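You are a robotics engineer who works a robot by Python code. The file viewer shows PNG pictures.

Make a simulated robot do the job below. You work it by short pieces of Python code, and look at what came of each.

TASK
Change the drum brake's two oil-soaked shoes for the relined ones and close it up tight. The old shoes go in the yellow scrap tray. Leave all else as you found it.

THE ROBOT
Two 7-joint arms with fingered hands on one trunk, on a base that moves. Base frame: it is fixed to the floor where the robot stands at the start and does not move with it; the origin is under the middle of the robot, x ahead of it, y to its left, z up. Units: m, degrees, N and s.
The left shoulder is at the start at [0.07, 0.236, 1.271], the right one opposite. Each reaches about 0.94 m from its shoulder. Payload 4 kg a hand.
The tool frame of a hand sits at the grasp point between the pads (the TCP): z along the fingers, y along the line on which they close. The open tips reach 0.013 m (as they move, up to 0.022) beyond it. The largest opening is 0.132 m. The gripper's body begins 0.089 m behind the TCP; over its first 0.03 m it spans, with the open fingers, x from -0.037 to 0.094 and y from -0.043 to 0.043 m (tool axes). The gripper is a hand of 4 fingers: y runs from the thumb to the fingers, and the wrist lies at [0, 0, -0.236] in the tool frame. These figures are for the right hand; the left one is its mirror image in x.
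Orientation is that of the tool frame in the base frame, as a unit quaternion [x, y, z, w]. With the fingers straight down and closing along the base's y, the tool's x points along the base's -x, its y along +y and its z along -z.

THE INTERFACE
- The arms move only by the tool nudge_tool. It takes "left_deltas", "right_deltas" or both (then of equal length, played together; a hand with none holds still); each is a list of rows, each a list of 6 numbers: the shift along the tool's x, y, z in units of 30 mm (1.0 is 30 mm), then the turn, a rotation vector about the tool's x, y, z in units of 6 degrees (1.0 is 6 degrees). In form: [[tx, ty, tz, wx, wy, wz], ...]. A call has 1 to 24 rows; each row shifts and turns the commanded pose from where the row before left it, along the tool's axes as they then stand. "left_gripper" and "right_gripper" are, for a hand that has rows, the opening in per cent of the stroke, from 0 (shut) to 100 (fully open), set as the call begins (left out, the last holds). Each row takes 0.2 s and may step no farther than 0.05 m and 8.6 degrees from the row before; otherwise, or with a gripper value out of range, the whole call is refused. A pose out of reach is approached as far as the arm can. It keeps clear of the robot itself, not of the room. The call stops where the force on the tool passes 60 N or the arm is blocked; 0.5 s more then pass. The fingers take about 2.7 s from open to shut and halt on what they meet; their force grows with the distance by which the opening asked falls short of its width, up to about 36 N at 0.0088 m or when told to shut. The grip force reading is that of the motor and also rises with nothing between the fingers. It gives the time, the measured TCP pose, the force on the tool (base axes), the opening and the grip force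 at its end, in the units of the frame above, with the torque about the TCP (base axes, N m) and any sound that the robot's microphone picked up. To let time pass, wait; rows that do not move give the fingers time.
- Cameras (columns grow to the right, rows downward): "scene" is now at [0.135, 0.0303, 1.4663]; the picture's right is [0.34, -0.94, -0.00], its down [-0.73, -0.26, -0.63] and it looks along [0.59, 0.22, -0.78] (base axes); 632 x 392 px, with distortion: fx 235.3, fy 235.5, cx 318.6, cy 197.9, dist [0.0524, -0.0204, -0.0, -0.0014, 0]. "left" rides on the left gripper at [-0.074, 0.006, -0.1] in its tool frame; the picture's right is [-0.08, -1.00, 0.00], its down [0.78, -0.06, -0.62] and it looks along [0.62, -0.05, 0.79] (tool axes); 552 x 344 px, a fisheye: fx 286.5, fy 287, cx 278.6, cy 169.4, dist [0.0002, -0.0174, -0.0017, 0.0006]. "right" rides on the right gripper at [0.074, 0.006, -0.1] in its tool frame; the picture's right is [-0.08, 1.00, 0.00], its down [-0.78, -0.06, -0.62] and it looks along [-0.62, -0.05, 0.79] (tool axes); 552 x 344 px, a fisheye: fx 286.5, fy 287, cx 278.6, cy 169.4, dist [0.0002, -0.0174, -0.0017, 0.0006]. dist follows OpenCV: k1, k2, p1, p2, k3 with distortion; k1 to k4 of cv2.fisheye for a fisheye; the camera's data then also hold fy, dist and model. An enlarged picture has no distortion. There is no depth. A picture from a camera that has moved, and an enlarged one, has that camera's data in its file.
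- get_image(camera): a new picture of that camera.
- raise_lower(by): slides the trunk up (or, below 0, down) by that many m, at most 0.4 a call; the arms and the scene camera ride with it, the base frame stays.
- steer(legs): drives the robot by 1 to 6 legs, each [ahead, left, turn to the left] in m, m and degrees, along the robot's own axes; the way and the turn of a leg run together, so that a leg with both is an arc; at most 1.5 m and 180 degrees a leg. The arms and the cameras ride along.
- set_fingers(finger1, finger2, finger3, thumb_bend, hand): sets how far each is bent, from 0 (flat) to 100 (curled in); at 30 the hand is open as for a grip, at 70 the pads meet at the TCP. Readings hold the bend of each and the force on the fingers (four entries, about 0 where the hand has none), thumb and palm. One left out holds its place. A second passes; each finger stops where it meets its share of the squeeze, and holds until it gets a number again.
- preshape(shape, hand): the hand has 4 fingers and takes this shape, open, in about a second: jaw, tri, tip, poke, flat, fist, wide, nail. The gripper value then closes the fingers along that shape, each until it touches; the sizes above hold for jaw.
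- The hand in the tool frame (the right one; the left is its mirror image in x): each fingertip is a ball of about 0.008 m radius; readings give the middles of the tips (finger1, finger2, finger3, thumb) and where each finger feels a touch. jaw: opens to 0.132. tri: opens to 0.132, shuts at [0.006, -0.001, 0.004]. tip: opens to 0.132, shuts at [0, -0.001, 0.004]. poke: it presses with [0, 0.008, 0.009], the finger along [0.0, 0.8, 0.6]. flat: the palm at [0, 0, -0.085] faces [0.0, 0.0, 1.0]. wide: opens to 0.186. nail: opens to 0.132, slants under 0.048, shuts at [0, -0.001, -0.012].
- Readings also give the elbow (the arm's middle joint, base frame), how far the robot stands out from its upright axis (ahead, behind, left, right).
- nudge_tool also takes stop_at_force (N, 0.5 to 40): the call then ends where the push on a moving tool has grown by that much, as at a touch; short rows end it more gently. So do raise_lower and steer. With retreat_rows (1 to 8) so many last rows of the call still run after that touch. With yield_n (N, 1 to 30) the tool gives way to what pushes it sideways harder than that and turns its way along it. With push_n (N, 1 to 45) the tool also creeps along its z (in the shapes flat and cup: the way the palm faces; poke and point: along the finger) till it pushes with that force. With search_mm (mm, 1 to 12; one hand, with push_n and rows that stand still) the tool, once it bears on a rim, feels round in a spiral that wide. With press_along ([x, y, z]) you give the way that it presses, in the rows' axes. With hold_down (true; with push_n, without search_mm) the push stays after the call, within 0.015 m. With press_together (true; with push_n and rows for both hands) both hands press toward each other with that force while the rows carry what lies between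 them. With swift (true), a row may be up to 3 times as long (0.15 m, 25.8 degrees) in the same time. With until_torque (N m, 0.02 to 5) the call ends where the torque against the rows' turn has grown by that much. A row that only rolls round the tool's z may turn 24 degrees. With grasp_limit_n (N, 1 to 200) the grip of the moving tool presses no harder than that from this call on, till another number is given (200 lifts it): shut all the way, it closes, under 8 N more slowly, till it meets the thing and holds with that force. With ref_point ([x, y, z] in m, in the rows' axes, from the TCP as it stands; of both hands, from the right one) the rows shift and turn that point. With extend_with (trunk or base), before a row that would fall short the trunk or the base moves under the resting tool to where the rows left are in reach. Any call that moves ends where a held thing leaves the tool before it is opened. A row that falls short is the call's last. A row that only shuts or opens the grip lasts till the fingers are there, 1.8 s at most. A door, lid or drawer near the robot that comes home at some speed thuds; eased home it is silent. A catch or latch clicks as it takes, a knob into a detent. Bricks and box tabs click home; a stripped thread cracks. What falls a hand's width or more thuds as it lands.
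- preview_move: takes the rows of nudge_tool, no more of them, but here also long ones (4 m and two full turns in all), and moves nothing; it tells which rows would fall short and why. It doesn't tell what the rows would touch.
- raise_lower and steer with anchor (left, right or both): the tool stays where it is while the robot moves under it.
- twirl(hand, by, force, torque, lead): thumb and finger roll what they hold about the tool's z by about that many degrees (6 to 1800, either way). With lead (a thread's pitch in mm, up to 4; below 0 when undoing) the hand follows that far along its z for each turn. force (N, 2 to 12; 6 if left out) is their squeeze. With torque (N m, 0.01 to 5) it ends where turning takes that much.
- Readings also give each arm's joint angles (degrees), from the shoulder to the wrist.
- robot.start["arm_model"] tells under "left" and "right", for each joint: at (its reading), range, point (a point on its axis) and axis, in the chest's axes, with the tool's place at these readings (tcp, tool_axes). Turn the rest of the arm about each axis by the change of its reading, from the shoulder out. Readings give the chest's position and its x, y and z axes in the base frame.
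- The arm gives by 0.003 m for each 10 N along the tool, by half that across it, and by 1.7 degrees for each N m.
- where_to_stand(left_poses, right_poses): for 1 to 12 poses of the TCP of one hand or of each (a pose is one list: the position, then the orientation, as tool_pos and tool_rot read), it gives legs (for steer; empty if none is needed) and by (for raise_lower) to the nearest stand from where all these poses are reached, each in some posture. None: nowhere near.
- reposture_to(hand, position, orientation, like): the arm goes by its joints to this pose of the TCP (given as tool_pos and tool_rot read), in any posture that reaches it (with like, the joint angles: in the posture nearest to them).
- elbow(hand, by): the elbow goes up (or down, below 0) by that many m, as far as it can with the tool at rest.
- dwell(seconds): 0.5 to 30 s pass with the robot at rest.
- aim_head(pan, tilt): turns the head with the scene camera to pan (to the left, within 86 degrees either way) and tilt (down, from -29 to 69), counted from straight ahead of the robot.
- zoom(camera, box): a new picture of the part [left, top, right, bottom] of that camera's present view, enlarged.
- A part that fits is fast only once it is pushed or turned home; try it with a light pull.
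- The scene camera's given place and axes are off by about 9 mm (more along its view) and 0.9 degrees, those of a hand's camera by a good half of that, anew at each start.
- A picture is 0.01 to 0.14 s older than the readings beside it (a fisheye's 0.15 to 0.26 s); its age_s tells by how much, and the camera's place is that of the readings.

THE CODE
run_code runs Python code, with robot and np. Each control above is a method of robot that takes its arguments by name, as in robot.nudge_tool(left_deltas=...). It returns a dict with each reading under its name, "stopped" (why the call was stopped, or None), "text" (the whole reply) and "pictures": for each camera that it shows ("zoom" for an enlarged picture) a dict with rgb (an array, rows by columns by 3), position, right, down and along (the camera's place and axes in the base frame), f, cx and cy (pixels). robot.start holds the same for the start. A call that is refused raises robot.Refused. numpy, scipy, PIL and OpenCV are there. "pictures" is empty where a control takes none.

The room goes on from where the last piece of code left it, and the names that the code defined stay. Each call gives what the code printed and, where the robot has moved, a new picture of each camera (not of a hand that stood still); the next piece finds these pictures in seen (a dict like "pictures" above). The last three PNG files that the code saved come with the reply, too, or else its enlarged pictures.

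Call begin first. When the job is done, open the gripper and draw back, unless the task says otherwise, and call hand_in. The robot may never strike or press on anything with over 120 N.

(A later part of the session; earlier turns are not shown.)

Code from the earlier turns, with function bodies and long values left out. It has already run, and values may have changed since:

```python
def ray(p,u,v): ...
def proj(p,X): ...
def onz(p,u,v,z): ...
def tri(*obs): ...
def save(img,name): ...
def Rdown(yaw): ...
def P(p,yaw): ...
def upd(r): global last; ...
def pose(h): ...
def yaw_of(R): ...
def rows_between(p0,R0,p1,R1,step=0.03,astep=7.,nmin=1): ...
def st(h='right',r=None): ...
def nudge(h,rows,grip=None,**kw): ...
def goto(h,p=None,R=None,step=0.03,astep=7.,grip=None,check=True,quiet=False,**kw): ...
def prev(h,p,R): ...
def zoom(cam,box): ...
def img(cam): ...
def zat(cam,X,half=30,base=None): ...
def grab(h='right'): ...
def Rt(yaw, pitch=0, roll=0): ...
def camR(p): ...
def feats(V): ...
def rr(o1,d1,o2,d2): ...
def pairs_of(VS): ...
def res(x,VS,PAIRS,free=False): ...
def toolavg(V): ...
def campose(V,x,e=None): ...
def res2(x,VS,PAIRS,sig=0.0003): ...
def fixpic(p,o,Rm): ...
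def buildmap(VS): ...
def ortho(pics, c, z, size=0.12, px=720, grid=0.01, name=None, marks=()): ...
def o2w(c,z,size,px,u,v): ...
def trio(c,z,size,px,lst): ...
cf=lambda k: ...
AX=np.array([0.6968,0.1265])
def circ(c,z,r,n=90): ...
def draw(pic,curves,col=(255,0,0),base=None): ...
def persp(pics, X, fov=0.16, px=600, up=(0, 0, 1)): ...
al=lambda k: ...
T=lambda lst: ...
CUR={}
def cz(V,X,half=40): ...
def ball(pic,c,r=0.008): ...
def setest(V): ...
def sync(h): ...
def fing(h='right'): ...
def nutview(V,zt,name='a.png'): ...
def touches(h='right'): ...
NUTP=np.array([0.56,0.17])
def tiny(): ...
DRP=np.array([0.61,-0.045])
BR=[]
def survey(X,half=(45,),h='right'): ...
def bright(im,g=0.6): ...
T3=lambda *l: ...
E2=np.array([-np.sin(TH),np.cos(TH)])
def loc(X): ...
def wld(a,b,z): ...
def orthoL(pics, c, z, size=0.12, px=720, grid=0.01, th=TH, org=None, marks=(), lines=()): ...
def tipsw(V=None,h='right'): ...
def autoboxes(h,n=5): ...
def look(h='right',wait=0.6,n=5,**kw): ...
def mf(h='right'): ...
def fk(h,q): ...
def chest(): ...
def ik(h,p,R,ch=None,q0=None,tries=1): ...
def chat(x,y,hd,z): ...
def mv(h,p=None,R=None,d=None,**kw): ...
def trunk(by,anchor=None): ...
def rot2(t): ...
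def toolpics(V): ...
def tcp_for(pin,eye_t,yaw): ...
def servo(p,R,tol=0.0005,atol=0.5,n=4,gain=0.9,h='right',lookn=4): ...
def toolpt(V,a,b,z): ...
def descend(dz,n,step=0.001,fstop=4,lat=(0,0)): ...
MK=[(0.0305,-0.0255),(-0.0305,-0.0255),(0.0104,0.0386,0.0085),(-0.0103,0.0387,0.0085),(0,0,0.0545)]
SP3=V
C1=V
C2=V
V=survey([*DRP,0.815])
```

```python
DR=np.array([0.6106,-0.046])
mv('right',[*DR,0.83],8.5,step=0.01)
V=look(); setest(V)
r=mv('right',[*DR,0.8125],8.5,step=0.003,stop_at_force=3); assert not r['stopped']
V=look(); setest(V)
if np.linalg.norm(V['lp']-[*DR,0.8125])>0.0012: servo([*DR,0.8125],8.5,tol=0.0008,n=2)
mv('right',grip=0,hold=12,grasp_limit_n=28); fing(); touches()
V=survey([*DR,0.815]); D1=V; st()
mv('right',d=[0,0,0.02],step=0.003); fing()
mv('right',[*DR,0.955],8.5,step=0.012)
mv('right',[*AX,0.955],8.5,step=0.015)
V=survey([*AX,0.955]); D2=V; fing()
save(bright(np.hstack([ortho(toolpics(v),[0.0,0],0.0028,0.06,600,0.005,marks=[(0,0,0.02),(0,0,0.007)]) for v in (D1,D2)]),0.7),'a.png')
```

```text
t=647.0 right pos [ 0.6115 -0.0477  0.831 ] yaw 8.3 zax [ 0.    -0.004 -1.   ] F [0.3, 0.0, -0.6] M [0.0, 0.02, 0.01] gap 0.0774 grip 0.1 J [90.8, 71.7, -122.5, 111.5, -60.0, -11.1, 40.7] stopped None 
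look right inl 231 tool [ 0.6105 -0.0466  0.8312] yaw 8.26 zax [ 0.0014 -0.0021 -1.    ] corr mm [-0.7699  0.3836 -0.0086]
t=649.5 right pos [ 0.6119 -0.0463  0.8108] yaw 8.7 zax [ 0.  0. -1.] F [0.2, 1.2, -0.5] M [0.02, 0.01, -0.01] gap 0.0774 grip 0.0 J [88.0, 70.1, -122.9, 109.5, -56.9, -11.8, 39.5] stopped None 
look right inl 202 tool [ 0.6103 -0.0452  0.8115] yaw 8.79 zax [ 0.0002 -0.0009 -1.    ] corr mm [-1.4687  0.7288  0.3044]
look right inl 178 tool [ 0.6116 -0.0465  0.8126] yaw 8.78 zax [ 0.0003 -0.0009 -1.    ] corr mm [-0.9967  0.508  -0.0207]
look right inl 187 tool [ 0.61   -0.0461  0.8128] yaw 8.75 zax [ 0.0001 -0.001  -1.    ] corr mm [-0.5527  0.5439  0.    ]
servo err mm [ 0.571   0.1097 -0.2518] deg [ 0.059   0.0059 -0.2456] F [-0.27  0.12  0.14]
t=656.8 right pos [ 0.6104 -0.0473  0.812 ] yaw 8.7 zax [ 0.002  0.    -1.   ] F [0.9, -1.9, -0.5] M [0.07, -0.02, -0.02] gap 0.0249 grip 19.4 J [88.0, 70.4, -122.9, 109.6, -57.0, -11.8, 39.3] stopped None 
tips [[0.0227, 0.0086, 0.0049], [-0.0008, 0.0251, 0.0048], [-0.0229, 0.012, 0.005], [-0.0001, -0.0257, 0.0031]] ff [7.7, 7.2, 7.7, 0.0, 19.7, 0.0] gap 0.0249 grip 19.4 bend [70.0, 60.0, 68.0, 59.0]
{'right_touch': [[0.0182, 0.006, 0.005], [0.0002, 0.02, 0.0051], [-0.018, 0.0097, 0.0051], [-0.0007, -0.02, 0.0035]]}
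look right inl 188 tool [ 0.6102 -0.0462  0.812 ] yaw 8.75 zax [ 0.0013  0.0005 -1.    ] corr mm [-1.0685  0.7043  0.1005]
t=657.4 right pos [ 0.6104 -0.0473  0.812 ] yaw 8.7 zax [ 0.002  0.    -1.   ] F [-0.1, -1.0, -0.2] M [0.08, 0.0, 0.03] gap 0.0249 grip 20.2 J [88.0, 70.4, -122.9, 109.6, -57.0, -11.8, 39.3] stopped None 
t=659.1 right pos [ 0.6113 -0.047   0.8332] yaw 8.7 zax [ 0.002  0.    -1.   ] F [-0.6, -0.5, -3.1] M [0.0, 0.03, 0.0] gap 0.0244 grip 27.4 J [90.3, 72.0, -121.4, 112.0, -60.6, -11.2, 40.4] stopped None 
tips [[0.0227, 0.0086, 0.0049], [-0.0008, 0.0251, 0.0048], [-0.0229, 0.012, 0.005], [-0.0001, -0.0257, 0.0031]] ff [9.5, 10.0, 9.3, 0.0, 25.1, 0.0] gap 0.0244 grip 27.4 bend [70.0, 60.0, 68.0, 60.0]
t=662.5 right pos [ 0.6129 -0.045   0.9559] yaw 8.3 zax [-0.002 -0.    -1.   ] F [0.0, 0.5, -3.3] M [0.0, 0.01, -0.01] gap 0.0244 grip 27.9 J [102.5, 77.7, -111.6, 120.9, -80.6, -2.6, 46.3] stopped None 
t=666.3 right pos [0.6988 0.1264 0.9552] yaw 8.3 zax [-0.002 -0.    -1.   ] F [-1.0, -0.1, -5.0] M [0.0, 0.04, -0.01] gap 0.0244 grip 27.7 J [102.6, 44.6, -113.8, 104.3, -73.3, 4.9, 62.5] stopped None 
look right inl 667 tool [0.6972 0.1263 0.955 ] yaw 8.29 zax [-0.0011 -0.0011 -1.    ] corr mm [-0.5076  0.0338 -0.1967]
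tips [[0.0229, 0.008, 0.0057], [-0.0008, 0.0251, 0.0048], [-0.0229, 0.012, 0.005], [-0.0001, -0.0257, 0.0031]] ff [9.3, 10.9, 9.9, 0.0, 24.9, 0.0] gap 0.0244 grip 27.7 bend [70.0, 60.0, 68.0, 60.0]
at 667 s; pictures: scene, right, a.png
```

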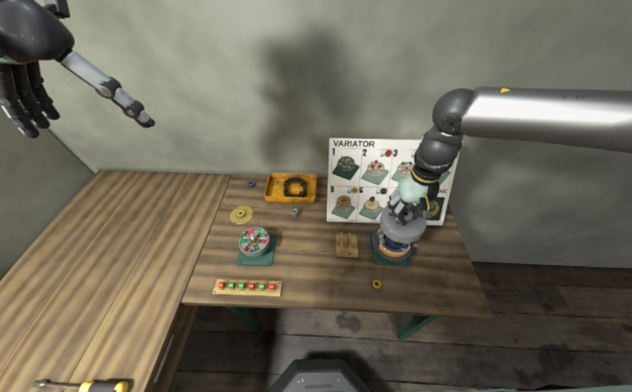

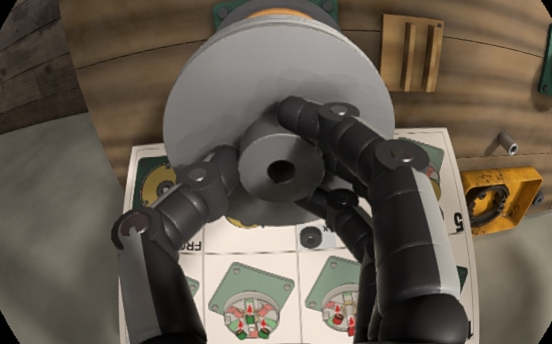

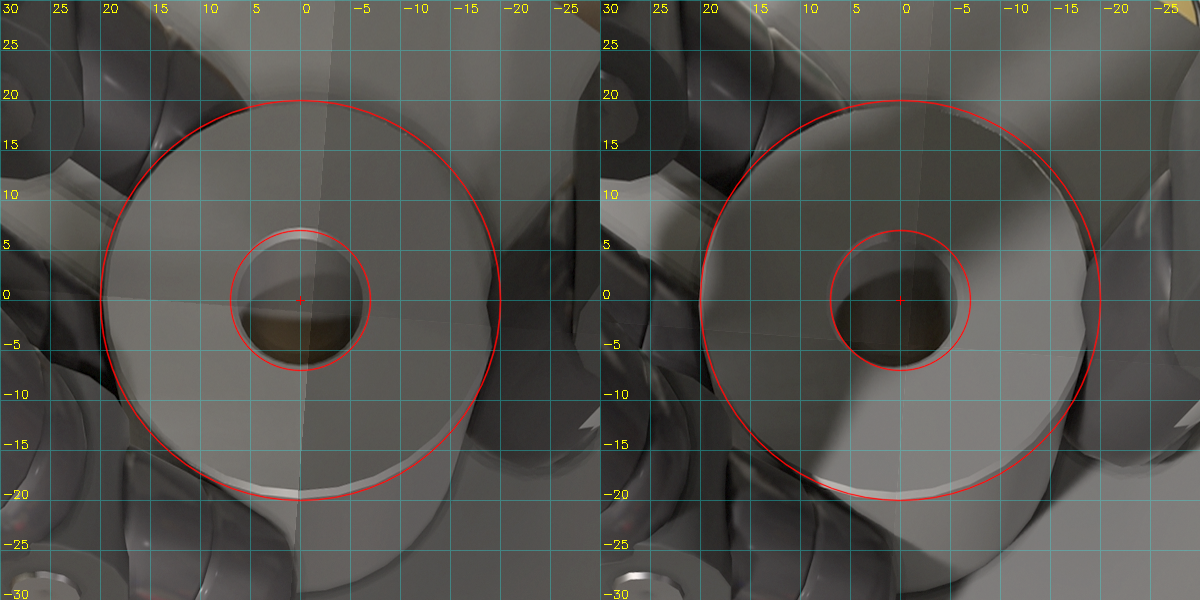

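```python
t=AX-0.0004*E2
r=mv('right',[*t,0.90],8.5,step=0.006,stop_at_force=3); assert not r['stopped']
V=look(); setest(V)
servo([*t,0.896],8.5,tol=0.0005,atol=0.4,n=4)
for k in range(4):
    r=mv('right',d=[0,0,-0.005],step=0.001,hold=2,quiet=True,stop_at_force=4)
    print(k,r['right_tool_pos'],mf(),r['right_moment'],r.get('sound'),'STOP' if r['stopped'] else '')
    if r['stopped'] or abs(mf()[:2]).max()>5: break
V=survey([*AX,0.88]); save(bright(ortho(toolpics(V),[0.0,0],0.0028,0.06,600,0.005),0.7),'a.png')
```

```text
t=669.5 right pos [0.6972 0.125  0.901 ] yaw 8.3 zax [-0.002 -0.    -1.   ] F [-0.3, 1.2, -3.7] M [0.0, 0.0, 0.0] gap 0.0248 grip 28.4 J [97.4, 43.1, -116.6, 101.3, -67.8, 1.0, 61.1] stopped None 
look right inl 624 tool [0.6973 0.1261 0.9013] yaw 8.33 zax [-0.0006 -0.0011 -1.    ] corr mm [-0.1486  0.4053 -0.0764]
look right inl 528 tool [0.6974 0.126  0.8966] yaw 8.32 zax [-0.001  -0.0013 -1.    ] corr mm [-0.9799  0.3302 -0.0918]
look right inl 526 tool [0.6967 0.1258 0.8956] yaw 8.30 zax [-0.001  -0.0013 -1.    ] corr mm [-0.7902  0.0668  0.9823]
servo err mm [0.1481 0.3343 0.3862] deg [ 0.0722 -0.0568  0.1997] F [-0.12 -0.21 -3.38]
0 [0.697, 0.1263, 0.8916] [ 0.44  0.31 -4.24] [0.01, -0.01, 0.01] None 
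1 [0.6972, 0.1258, 0.8868] [-0.82 -0.06 -4.26] [-0.03, -0.05, 0.01] None 
2 [0.6973, 0.1262, 0.8816] [-0.52  0.44 -3.86] [-0.01, 0.01, -0.03] None 
3 [0.698, 0.1264, 0.8769] [-0.81  0.4  -3.31] [-0.06, 0.02, 0.04] None 
look right inl 635 tool [0.6964 0.1267 0.8765] yaw 8.30 zax [-0.002  -0.0013 -1.    ] corr mm [-1.2388  0.487  -0.8623]
at 680 s; pictures: scene, right, a.png
```

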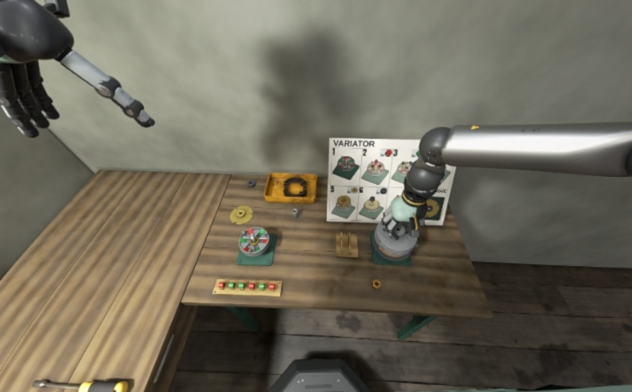

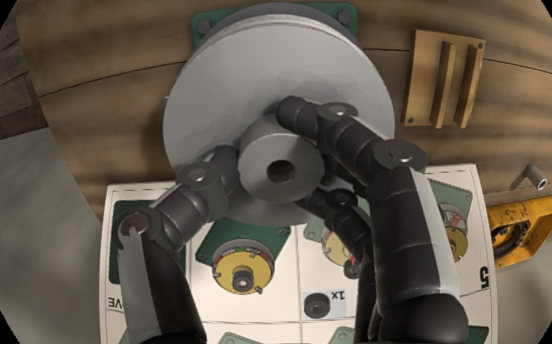

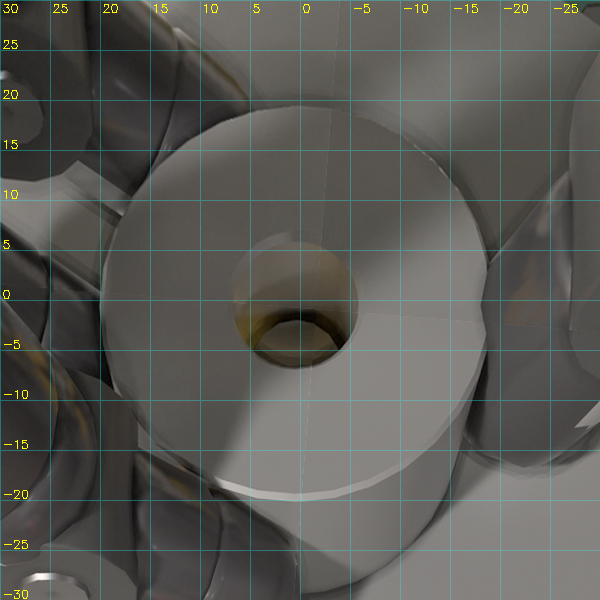

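```python
for k in range(6):
    r=mv('right',d=[0,0,-0.005],step=0.001,hold=2,quiet=True,stop_at_force=5)
    print(k,r['right_tool_pos'],mf(),r['right_moment'],r.get('sound'),'STOP' if r['stopped'] else '')
    if r['stopped'] or abs(mf()[:2]).max()>5: break
V=survey([*AX,0.86]); st()
save(bright(ortho(V['all'],AX,0.858,0.06,600,0.005,marks=[(*AX,0.02)]),0.7),'a.png')
```

```text
0 [0.697, 0.1248, 0.8716] [-0.17 -0.45 -3.46] [0.0, 0.02, -0.04] None 
1 [0.6948, 0.1254, 0.8662] [ 0.81  0.02 -3.82] [0.0, 0.03, -0.01] None 
2 [0.697, 0.1275, 0.8616] [ 0.69 -0.56 -3.38] [-0.01, 0.05, 0.04] None 
3 [0.6966, 0.1269, 0.8575] [-0.56  0.13 -3.88] [0.01, -0.01, 0.01] None 
4 [0.6982, 0.1257, 0.8549] [-0.4 -0.1 -3.2] [0.01, -0.05, 0.02] None STOP
look right inl 603 tool [0.6964 0.1266 0.8559] yaw 8.28 zax [-0.0015 -0.0011 -1.    ] corr mm [-1.0983  0.8709  0.1366]
t=689.8 right pos [0.6983 0.1257 0.8549] yaw 8.3 zax [-0.002 -0.    -1.   ] F [-0.2, -0.5, -2.9] M [0.02, -0.01, -0.01] gap 0.0246 grip 28.2 J [91.9, 41.6, -117.4, 97.7, -63.8, -2.0, 59.1] stopped None
at 690 s; pictures: scene, right, a.png
```

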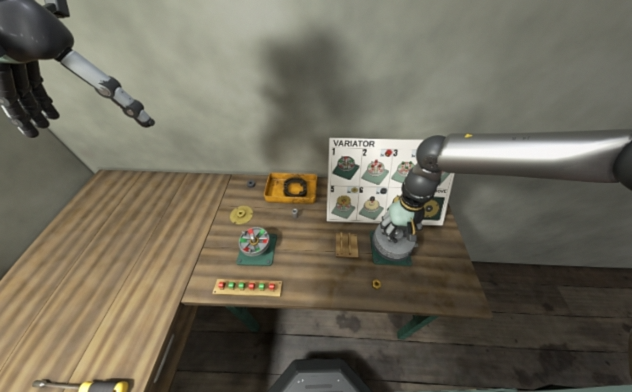

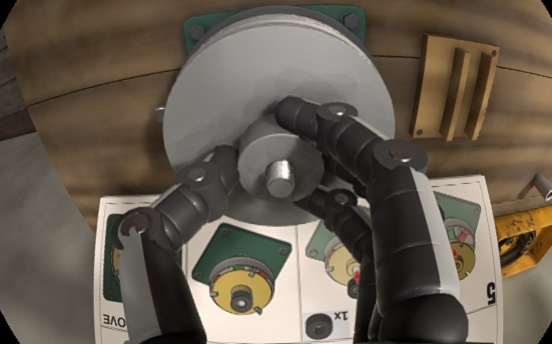

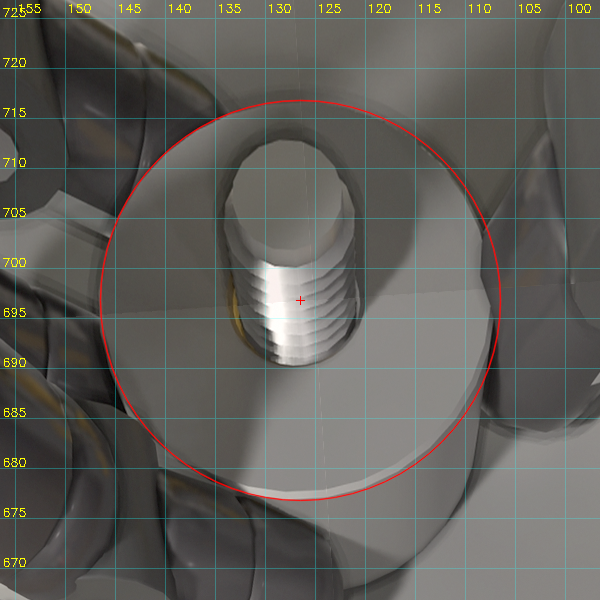

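```python
r=nudge('right',[[0]*6]*5,push_n=3); st(); sync('right')
mv('right',grip=58,hold=8); fing(); touches()
mv('right',d=[0,0,0.03],step=0.006)
mv('right',[*AX,0.92],8.5,step=0.015)
V=survey([*AX,0.858]); save(bright(ortho(V['all'],AX,0.858,0.06,500,0.005,marks=[(*AX,0.02)]),0.7),'b.png')
upd(robot.preshape(shape='tip',hand='right'))
mv('right',[*NUTP,0.92],8.5,grip=32)
mv('right',[*NUTP,0.82],8.5,step=0.015)
V=survey([*NUTP,0.77]); NV=V
save(bright(ortho(V['all'],NUTP,0.7715,0.05,600,0.005),0.7),'a.png')
```

```text
t=690.9 right pos [0.6983 0.1257 0.8548] yaw 8.3 zax [-0.002 -0.    -1.   ] F [-0.5, -0.3, 0.3] M [0.02, 0.0, 0.0] gap 0.0246 grip 27.8 J [91.9, 41.6, -117.4, 97.6, -63.8, -2.0, 59.0] stopped None 
t=694.3 right pos [0.6974 0.1254 0.8555] yaw 8.3 zax [-0.002 -0.    -1.   ] F [-0.9, -0.6, -0.1] M [-0.01, 0.01, 0.01] gap 0.0781 grip 0.0 J [91.7, 41.6, -117.4, 97.5, -63.7, -2.2, 59.0] stopped None 
tips [[0.0226, 0.0457, 0.0064], [-0.0002, 0.0473, 0.0052], [-0.0233, 0.0453, 0.0054], [-0.0003, -0.0497, 0.0026]] ff [0.0, 0.1, 0.3, 0.0, 0.0, 0.0] gap 0.0781 grip 0.0 bend [47.0, 47.0, 47.0, 46.0]
{'right_touch': [None, None, [-0.0235, 0.0475, 0.0142], None]}
t=695.8 right pos [0.6973 0.1259 0.8837] yaw 8.3 zax [ 0.  0. -1.] F [-0.2, 0.6, 0.3] M [-0.05, -0.01, 0.03] gap 0.0781 grip 0.0 J [94.5, 42.7, -115.8, 99.9, -66.9, -0.6, 60.1] stopped None 
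t=696.8 right pos [0.6966 0.1275 0.9193] yaw 8.8 zax [-0.002 -0.    -1.   ] F [-1.0, 0.2, 0.0] M [0.01, 0.01, -0.01] gap 0.0781 grip 0.0 J [98.0, 44.0, -113.9, 102.7, -70.8, 1.5, 61.1] stopped None 
look right inl 1077 tool [0.6953 0.1278 0.9193] yaw 8.75 zax [-0.0007 -0.0015 -1.    ] corr mm [-0.3283  1.0539  0.1194]
t=700.0 right pos [0.562  0.1697 0.9218] yaw 8.6 zax [-0.003  0.008 -1.   ] F [-0.6, -0.7, 0.4] M [0.01, -0.04, -0.02] gap 0.0582 grip 0.0 J [97.9, 42.0, -113.9, 128.0, -71.3, -6.7, 87.1] stopped None 
t=702.0 right pos [0.5598 0.1699 0.8211] yaw 8.8 zax [-0.002  0.006 -1.   ] F [-0.2, 0.1, 0.8] M [0.0, -0.02, 0.01] gap 0.0416 grip 0.1 J [84.9, 39.3, -118.2, 117.7, -62.9, -17.7, 78.5] stopped None 
look right inl 134 tool [0.5594 0.1697 0.8214] yaw 8.78 zax [-0.      0.0066 -1.    ] corr mm [-0.1118  0.0935 -0.1273]
at 703 s; pictures: scene, right, b.png, a.png
```

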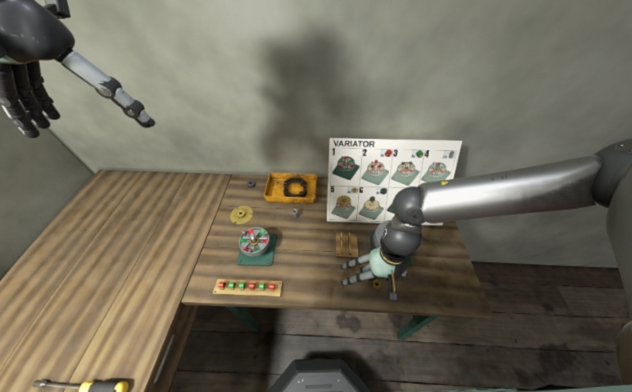

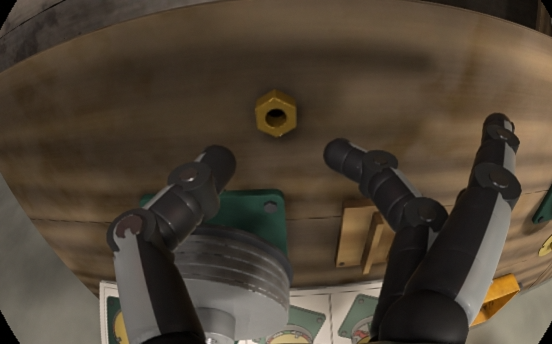

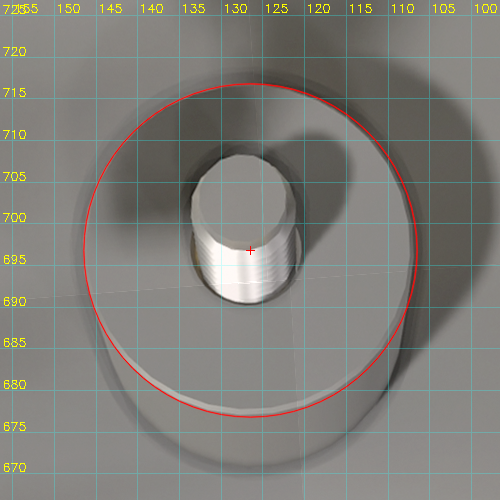

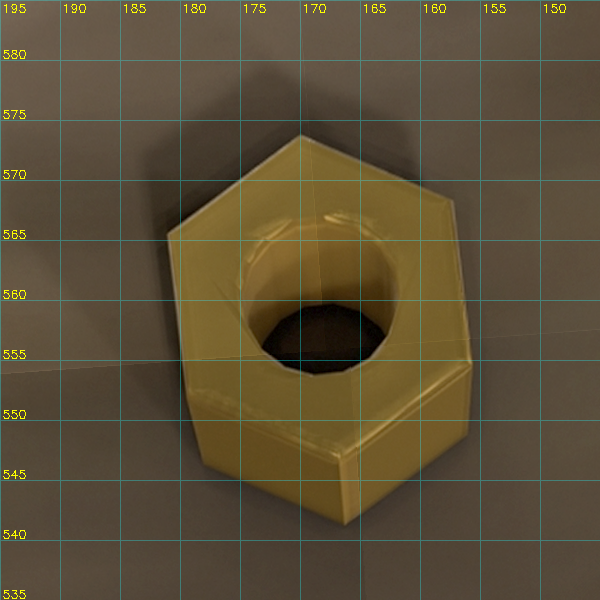

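```python
NP=np.array([0.5602,0.1683])
mv('right',[*NP,0.786],7.3,step=0.006)
V=look(n=3); setest(V)
r=mv('right',[*NP,0.770],7.3,step=0.001,stop_at_force=2); touches()
V=survey([*NP,0.77]); 
save(bright(ortho(toolpics(V),[0,0],-0.002,0.06,600,0.005,marks=[(0,0,0.0136)]),0.7),'a.png'); print(mf())
```

```text
t=704.1 right pos [0.5613 0.1682 0.7855] yaw 7.1 zax [-0.006 -0.002 -1.   ] F [-0.1, -1.3, 0.8] M [0.01, 0.02, 0.02] gap 0.0416 grip 0.0 J [80.4, 37.7, -119.1, 112.6, -60.0, -19.8, 76.6] stopped None 
look right inl 13 tool [0.5611 0.1684 0.7844] yaw 7.05 zax [-0.0045 -0.004  -1.    ] corr mm [ 0.5847  0.196  -0.5291]
t=707.7 right pos [0.5596 0.1679 0.7748] yaw 7.3 zax [ 0.006 -0.004 -1.   ] F [-0.2, 0.4, 0.1] M [-0.02, 0.03, 0.0] gap 0.0421 grip 0.1 J [80.0, 37.1, -120.4, 112.0, -58.3, -20.8, 76.2] stopped stopped in row 13 (right hand): the force on the tool changed by as much as was asked; the commanded pose now lies on the row's line, as far along as the tool got 
{}
look right inl 15 tool [0.5603 0.1684 0.7742] yaw 7.03 zax [ 0.0045 -0.0034 -1.    ] corr mm [ 0.2976  0.9149 -0.7001]
[ 0.08 -0.02 -0.13]
at 708 s; pictures: scene, right, a.png
```

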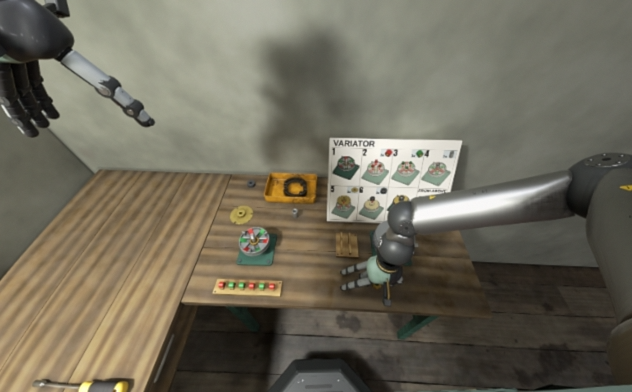

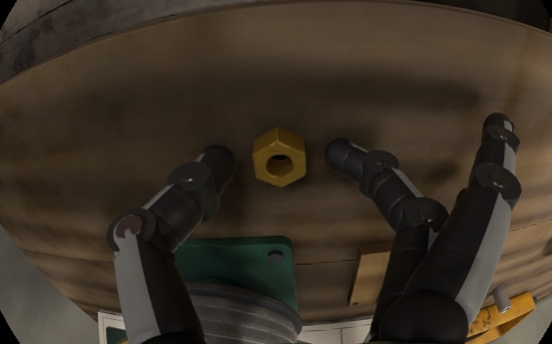

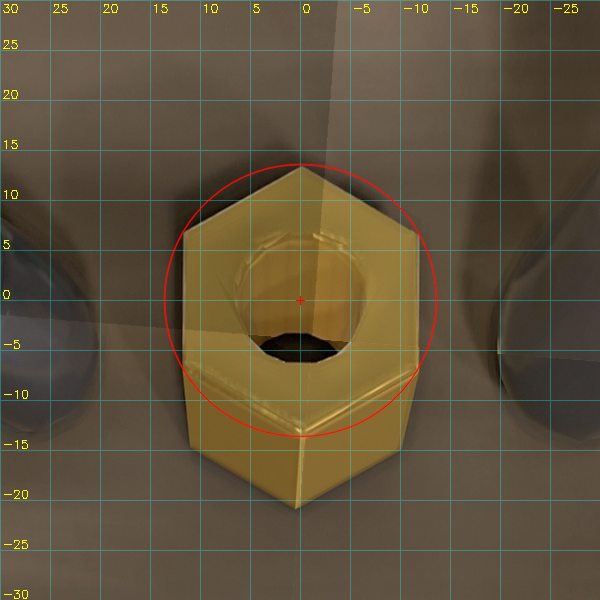

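```python
mv('right',grip=0,hold=12,grasp_limit_n=14); fing(); touches()
mv('right',d=[0,0,0.02],step=0.004)
mv('right',[*NP,0.915],7.3,step=0.02)
mv('right',[*AX,0.915],97.3,step=0.02,astep=6)
V=look(); setest(V)
r=mv('right',[*AX,0.892],97.3,step=0.005,stop_at_force=3); assert not r['stopped']
V=survey([*AX,0.885]); N2=V; fing()
save(bright(ortho(toolpics(V),[0,0],-0.002,0.06,600,0.005,marks=[(0,0,0.0136)]),0.7),'a.png')
```

```text
t=712.1 right pos [0.5596 0.1679 0.7747] yaw 7.3 zax [ 0.006 -0.004 -1.   ] F [0.5, 0.1, -0.4] M [-0.03, -0.02, -0.01] gap 0.0204 grip 14.0 J [80.0, 37.1, -120.4, 111.9, -58.3, -20.8, 76.2] stopped None 
tips [[0.0233, 0.0781, 0.0033], [-0.0005, 0.0177, 0.0047], [-0.0227, 0.0777, 0.0025], [-0.0002, -0.0189, 0.0031]] ff [0.0, 12.3, 0.0, 0.0, 12.4, 0.0] gap 0.0204 grip 14.0 bend [26.0, 65.0, 27.0, 63.0]
{'right_touch': [None, [-0.0008, 0.0113, 0.0051], None, [0.0003, -0.0117, 0.0031]]}
t=713.6 right pos [0.5577 0.1675 0.795 ] yaw 7.3 zax [ 0.006 -0.004 -1.   ] F [-0.7, 0.1, 0.0] M [0.02, -0.01, 0.02] gap 0.0204 grip 13.4 J [81.9, 38.0, -119.3, 114.7, -60.7, -20.0, 78.1] stopped None 
t=715.4 right pos [0.5592 0.1674 0.9159] yaw 7.8 zax [ 0.002  0.    -1.   ] F [-0.4, 0.2, -0.3] M [0.01, 0.01, 0.05] gap 0.0205 grip 13.8 J [94.6, 42.5, -111.7, 127.5, -73.0, -8.8, 87.6] stopped None 
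t=719.0 right pos [0.6978 0.1278 0.9169] yaw 97.4 zax [ 0.001  0.004 -1.   ] F [-0.5, -0.4, 0.1] M [-0.02, 0.01, 0.01] gap 0.0205 grip 14.0 J [101.5, 42.5, -120.6, 102.9, -65.6, 3.2, -26.5] stopped None 
look right inl 733 tool [0.6965 0.1276 0.9164] yaw 97.46 zax [ 0.0006  0.006  -1.    ] corr mm [-0.9153 -0.6477 -0.5731]
t=721.3 right pos [0.6972 0.1245 0.8914] yaw 97.4 zax [-0.001 -0.004 -1.   ] F [-1.0, -0.3, -1.4] M [-0.02, -0.03, -0.01] gap 0.0205 grip 14.1 J [99.7, 41.4, -122.4, 101.3, -63.4, 2.0, -26.9] stopped None 
look right inl 625 tool [0.6967 0.1253 0.891 ] yaw 97.47 zax [-0.001  -0.0029 -1.    ] corr mm [-0.3385  0.038  -0.2891]
tips [[0.0233, 0.0781, 0.0033], [-0.0005, 0.0177, 0.0047], [-0.0227, 0.0777, 0.0025], [-0.0002, -0.0189, 0.0031]] ff [0.0, 12.3, 0.0, 0.1, 12.3, 0.0] gap 0.0205 grip 13.9 bend [26.0, 65.0, 27.0, 63.0]
at 722 s; pictures: scene, right, a.png
```

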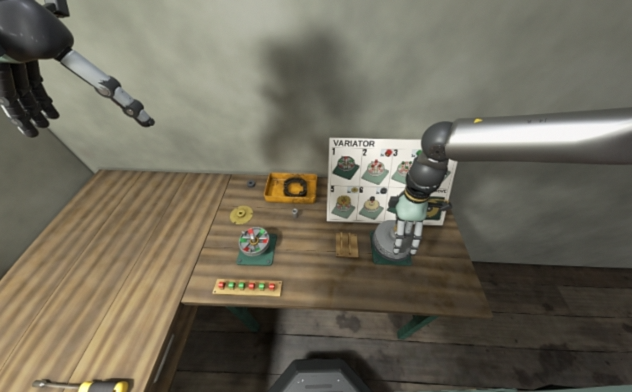

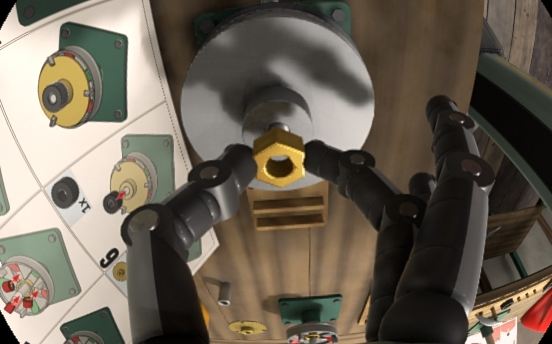

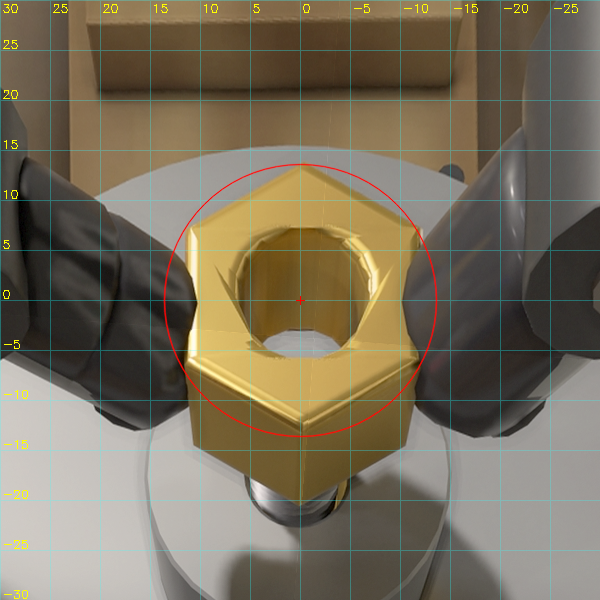

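```python
t=AX-rot2(97.4)@np.array([0.0003,-0.0004])
servo([*t,0.888],97.4,tol=0.0004,atol=0.4,n=4)
r=mv('right',d=[0,0,-0.012],step=0.001,stop_at_force=2.5); 
r=nudge('right',[[0]*6]*6,push_n=3); st(); sync('right')
V=survey([*AX,0.875]); fing()
save(bright(ortho(toolpics(V),[0,0],-0.002,0.06,600,0.005,marks=[(0,0,0.0136)]),0.7),'a.png')
```

```text
look right inl 552 tool [0.6965 0.1264 0.8887] yaw 97.48 zax [-0.001  -0.0028 -1.    ] corr mm [-1.1962 -0.2423  0.507 ]
servo err mm [-0.0978 -0.2804 -0.653 ] deg [ 0.1608 -0.06   -0.0806] F [ 0.08  0.09 -0.72]
t=725.4 right pos [0.6964 0.126  0.8805] yaw 97.4 zax [-0.001 -0.004 -1.   ] F [0.0, -0.5, -2.5] M [-0.01, 0.02, 0.03] gap 0.0205 grip 14.3 J [98.4, 41.0, -122.5, 100.5, -62.5, 1.3, -27.3] stopped stopped in row 9 (right hand): the force on the tool changed by as much as was asked; the commanded pose now lies on the row's line, as far along as the tool got 
t=726.8 right pos [0.698  0.1257 0.8797] yaw 97.4 zax [-0.001 -0.004 -1.   ] F [-0.1, -1.9, 2.8] M [0.0, 0.04, 0.03] gap 0.0206 grip 13.8 J [98.3, 41.0, -122.5, 100.3, -62.4, 1.3, -27.4] stopped None 
look right inl 582 tool [0.6969 0.1257 0.8799] yaw 97.47 zax [-0.0018 -0.003  -1.    ] corr mm [-1.2959 -0.1256 -0.2539]
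tips [[0.0233, 0.0781, 0.0033], [-0.0005, 0.0177, 0.0047], [-0.0227, 0.0777, 0.0025], [-0.0002, -0.0189, 0.0031]] ff [0.1, 12.9, 0.0, 0.0, 12.9, 0.0] gap 0.0206 grip 14.4 bend [26.0, 65.0, 27.0, 63.0]
at 727 s; pictures: scene, right, a.png
```

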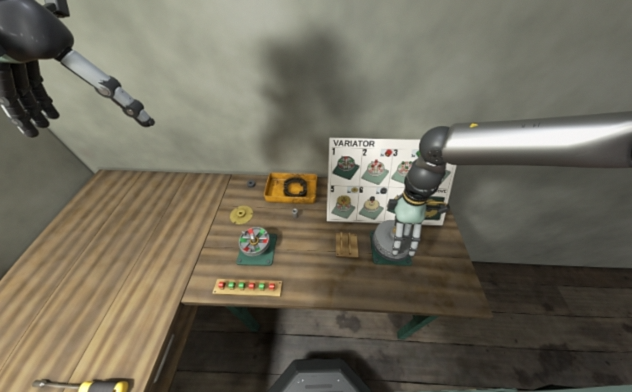

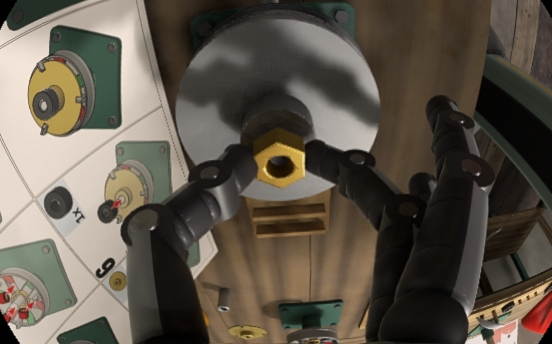

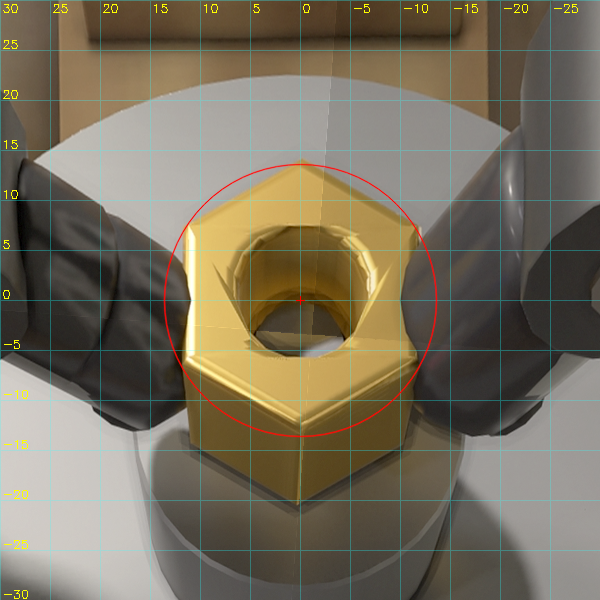

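```python
r=nudge('right',[[0,0,0,0,0,2.0]]*15+[[0]*6],push_n=3,until_torque=0.25); st(); fing(); print(r.get('sound'))
sync('right'); z0=pose('right')[0][2]
r=mv('right',d=[0,0,0.003],step=0.001,hold=3,stop_at_force=7); print(mf(),pose('right')[0][2]-z0)
tiny()
```

```text
t=730.8 right pos [0.6971 0.1253 0.8785] yaw -82.7 zax [ 0.005  0.003 -1.   ] F [-1.8, 1.2, 4.5] M [0.0, -0.06, 0.02] gap 0.02 grip 13.8 J [79.8, 45.5, -94.9, 97.5, -78.6, -8.8, 146.3] stopped None 
tips [[0.0233, 0.0781, 0.0033], [-0.0005, 0.0177, 0.0047], [-0.0227, 0.0777, 0.0025], [-0.0002, -0.0189, 0.0031]] ff [0.0, 13.3, 0.0, 0.0, 13.6, 0.1] gap 0.02 grip 13.8 bend [26.0, 65.0, 27.0, 64.0]
None
t=732.4 right pos [0.6971 0.1273 0.8793] yaw -82.8 zax [-0.004  0.001 -1.   ] F [-0.3, 3.2, -2.5] M [0.03, -0.05, -0.01] gap 0.0192 grip 14.1 J [85.9, 44.8, -103.2, 98.2, -74.4, -5.0, 148.1] stopped None 
[ 0.25  3.28 -1.76] 0.0008000000000000229
at 732 s; pictures: scene, right
```

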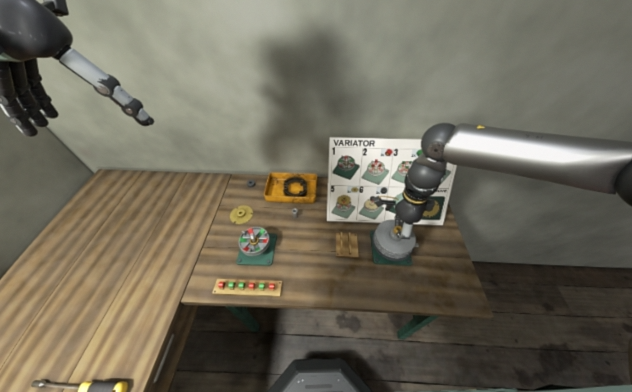

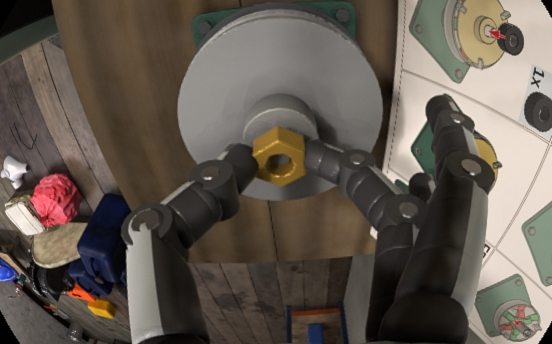

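```python
nut_turn=180
def back_and_look(zt,yaw=97.4,name='a.png'):
    nudge('right',[[0]*6]*8,grip=31)
    y0=yaw_of(pose('right')[1]); dy=(yaw-y0)%360
    n=int(np.ceil(dy/15)); nudge('right',[[0,0,0,0,0,-dy/n/6]]*n)
    sync('right'); V=look(n=4); setest(V)
    servo([*AX,zt],yaw,tol=0.0006,atol=0.6,n=3)
    V=CUR['right']; cz(V,[*AX,zt-0.005],45)
    return V
V=back_and_look(0.8775)
save(bright(np.hstack([ortho(V['all'],AX,z,0.04,400,0.005,marks=[(*AX,0.0136),(*AX,0.0065)]) for z in (0.876,0.877,0.878)]),0.8),'a.png')
```

```text
look right inl 536 tool [0.6969 0.1256 0.8807] yaw 97.46 zax [-0.0033 -0.0051 -1.    ] corr mm [-0.6362 -0.4271 -0.2458]
look right inl 561 tool [0.6968 0.1257 0.8779] yaw 97.43 zax [-0.0034 -0.0052 -1.    ] corr mm [-1.2418 -0.5991 -0.3978]
look right inl 557 tool [0.6972 0.1275 0.8772] yaw 97.43 zax [-0.0032 -0.0052 -1.    ] corr mm [-0.9101 -0.9381  0.1073]
look right inl 540 tool [0.6965 0.1263 0.8774] yaw 97.43 zax [-0.0029 -0.005  -1.    ] corr mm [-1.2366  0.408  -0.2098]
servo err mm [0.321  0.1745 0.0912] deg [ 0.2852 -0.1668 -0.0344] F [ 0.13 -0.01 -0.1 ]
at 742 s; pictures: scene, right, a.png
```

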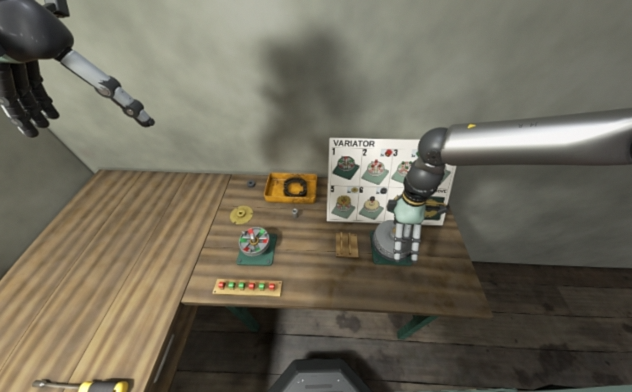

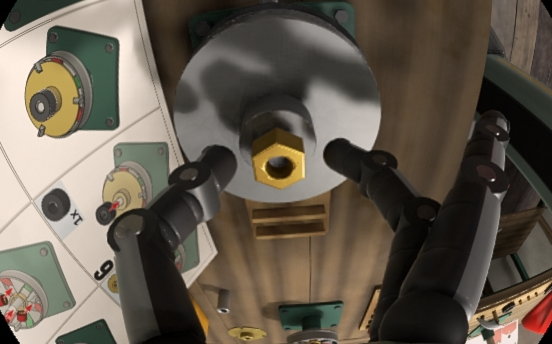

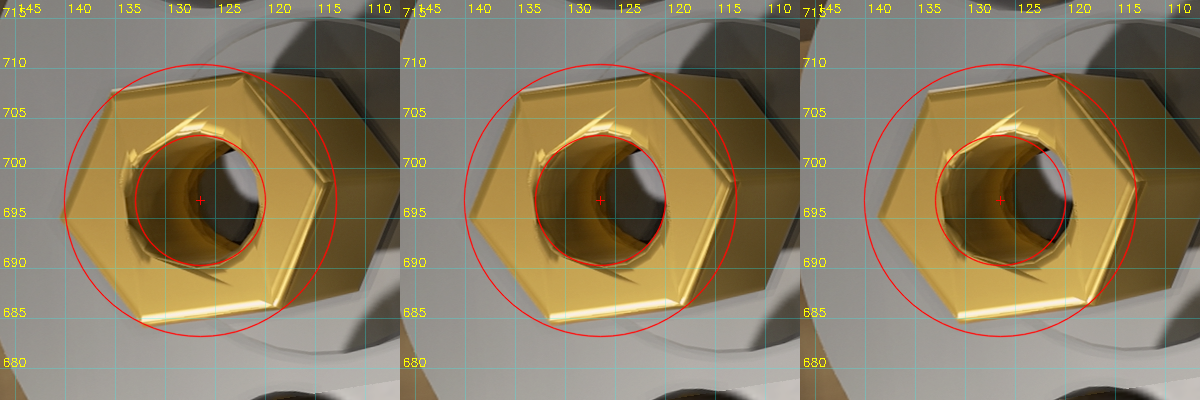

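```python
ztop=0.877
def stroke(deg=180,lim=14,tq=0.2,rate=12):
    nudge('right',[[0]*6]*9,grip=0,grasp_limit_n=lim)
    y0=yaw_of(pose('right')[1]); n=int(round(deg/rate))
    r=nudge('right',[[0,0,0.0015*rate/360/0.03,0,0,rate/6]]*n+[[0]*6]*2,until_torque=tq)
    done=(y0-yaw_of(pose('right')[1]))%360
    print('turned',round(done,1),'F',mf(),'M',r['right_moment'],'gap',r['right_finger_gap'],'z',r['right_tool_pos'][2],r['stopped'],r.get('sound'))
    return r,done
for k in range(3):
    r,d=stroke(); nut_turn+=d; ztop-=0.0015*d/360
    if r['stopped']: break
    V=back_and_look(max(ztop+0.0008,0.8752))
print(nut_turn,ztop)
save(bright(np.hstack([ortho(V['all'],AX,z,0.04,400,0.005,marks=[(*AX,0.0136),(*AX,0.0065)]) for z in (ztop-0.001,ztop,ztop+0.001)]),0.8),'a.png')
```

```text
turned 180.1 F [3.18 0.55 0.59] M [0.07, -0.04, 0.03] gap 0.019 z 0.877 None None
look right inl 527 tool [0.6966 0.1265 0.8758] yaw 97.06 zax [-0.0041 -0.0037 -1.    ] corr mm [-1.5098  0.6309 -0.1867]
servo err mm [0.1912 0.0338 1.2225] deg [ 0.2117 -0.2346  0.3405] F [ 0.07 -0.09  0.07]
turned 180.0 F [ 3.29  0.79 -0.06] M [0.0, -0.05, 0.05] gap 0.0198 z 0.8742 None None
look right inl 542 tool [0.696  0.127  0.8745] yaw 97.34 zax [-0.0054 -0.0036 -1.    ] corr mm [-0.7105 -0.3997 -0.1108]
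look right inl 512 tool [0.6972 0.1264 0.8759] yaw 97.30 zax [-0.0054 -0.0035 -1.    ] corr mm [-0.0337 -0.5325 -0.4159]
servo err mm [-0.4157  0.1434  0.3806] deg [ 0.2034 -0.3081  0.1041] F [0.07 0.25 0.18]
turned 180.1 F [-0.28  0.99 -0.1 ] M [0.0, -0.07, 0.02] gap 0.0195 z 0.8746 None None
look right inl 545 tool [0.6974 0.1268 0.875 ] yaw 97.50 zax [-0.0045 -0.0038 -1.    ] corr mm [-1.0127 -0.2761 -0.6739]
look right inl 532 tool [0.6966 0.1257 0.8753] yaw 97.43 zax [-0.0047 -0.0042 -1.    ] corr mm [-0.5488 -0.4292 -1.5961]
look right inl 553 tool [0.6964 0.1268 0.8753] yaw 97.45 zax [-0.0044 -0.0041 -1.    ] corr mm [-1.0772 -0.375  -0.2201]
servo err mm [ 0.3697 -0.2891  0.2014] deg [ 0.2329 -0.2503 -0.0464] F [-0.62 -0.04  0.27]
720.1702789554199 0.8747492905043525
at 784 s; pictures: scene, a.png
```

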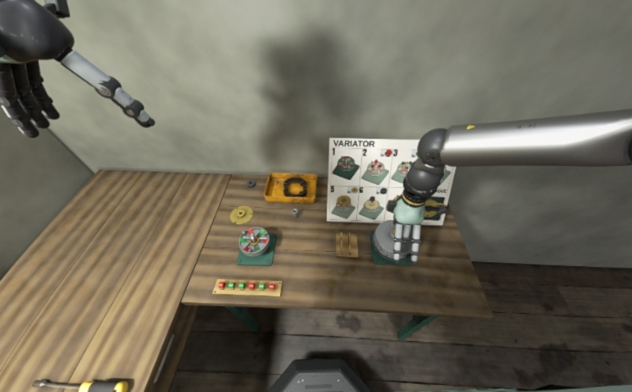

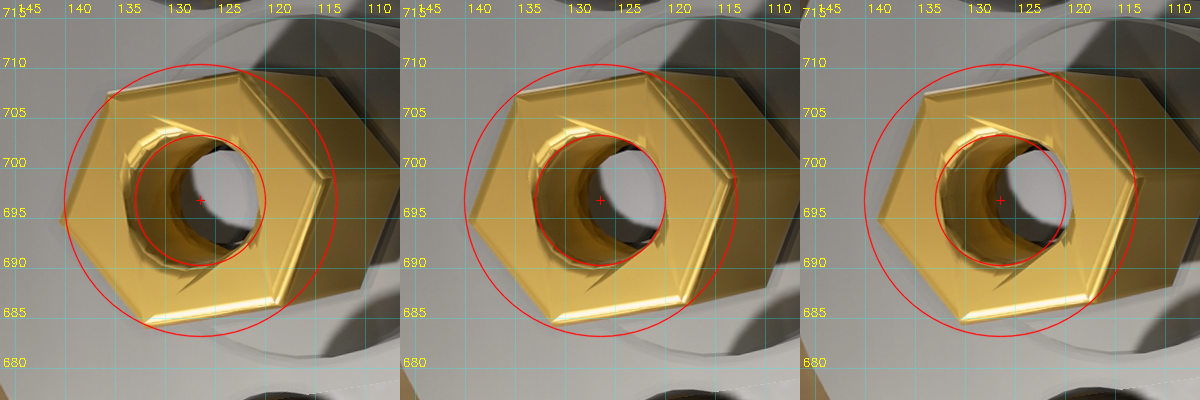

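```python
for k in range(3):
    r,d=stroke(); nut_turn+=d; ztop-=0.0015*d/360
    if r['stopped']: break
    V=back_and_look(max(ztop+0.0008,0.8740))
print(nut_turn,ztop)
save(bright(np.hstack([ortho(V['all'],AX,z,0.04,400,0.005,marks=[(*AX,0.0136),(*AX,0.0065)]) for z in (ztop-0.001,ztop,ztop+0.001)]),0.8),'a.png')
```

```text
turned 180.1 F [-0.11  0.13  1.99] M [0.04, -0.02, 0.02] gap 0.0209 z 0.8743 None None
look right inl 550 tool [0.696  0.1267 0.8739] yaw 97.40 zax [-0.0004 -0.0056 -1.    ] corr mm [-1.1619 -0.9073  0.3909]
look right inl 518 tool [0.6961 0.1267 0.8738] yaw 97.33 zax [-0.0001 -0.0057 -1.    ] corr mm [-1.0531 -0.81    0.3694]
look right inl 527 tool [0.6976 0.1269 0.8757] yaw 97.36 zax [-0.0006 -0.0054 -1.    ] corr mm [-0.1274  0.1873 -0.1389]
look right inl 536 tool [0.6967 0.1258 0.8747] yaw 97.37 zax [-0.0006 -0.0054 -1.    ] corr mm [-0.3913 -0.4572  0.8788]
servo err mm [0.0935 0.6731 0.0799] deg [ 0.3082 -0.0364  0.0344] F [ 0.2   0.07 -0.15]
turned 180.2 F [-1.55  3.25  3.46] M [0.05, -0.02, 0.08] gap 0.0201 z 0.8739 None None
look right inl 514 tool [0.6973 0.1257 0.8738] yaw 97.93 zax [-0.0045 -0.004  -1.    ] corr mm [-0.7692 -0.2395  0.1045]
look right inl 515 tool [0.6973 0.1268 0.874 ] yaw 97.39 zax [ 0.0027 -0.0027 -1.    ] corr mm [-0.2323  0.2168 -0.22  ]
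look right inl 499 tool [0.6973 0.1268 0.8741] yaw 97.40 zax [ 0.0027 -0.0026 -1.    ] corr mm [-0.2527  0.2016 -0.222 ]
look right inl 521 tool [0.6959 0.1263 0.8734] yaw 97.40 zax [ 0.0025 -0.0028 -1.    ] corr mm [-1.216  -0.546  -0.2195]
servo err mm [0.9203 0.1681 0.6744] deg [ 0.159   0.1453 -0.0019] F [-0.34  0.26 -0.02]
turned 180.0 F [1.01 2.42 3.43] M [0.09, -0.25, 0.09] gap 0.0211 z 0.8723 None None
look right inl 547 tool [0.6956 0.126  0.8723] yaw 97.46 zax [-0.0024  0.0028 -1.    ] corr mm [-0.4072 -0.1809 -0.0211]
look right inl 530 tool [0.697  0.1262 0.8739] yaw 97.41 zax [-0.0027  0.0027 -1.    ] corr mm [-0.0171 -0.4831  0.8473]
servo err mm [-0.179   0.2525  0.054 ] deg [-0.152  -0.1529 -0.0094] F [-0.34 -0.28  0.09]
1260.5031038614688 0.8724979037339106
at 836 s; pictures: scene, a.png
```

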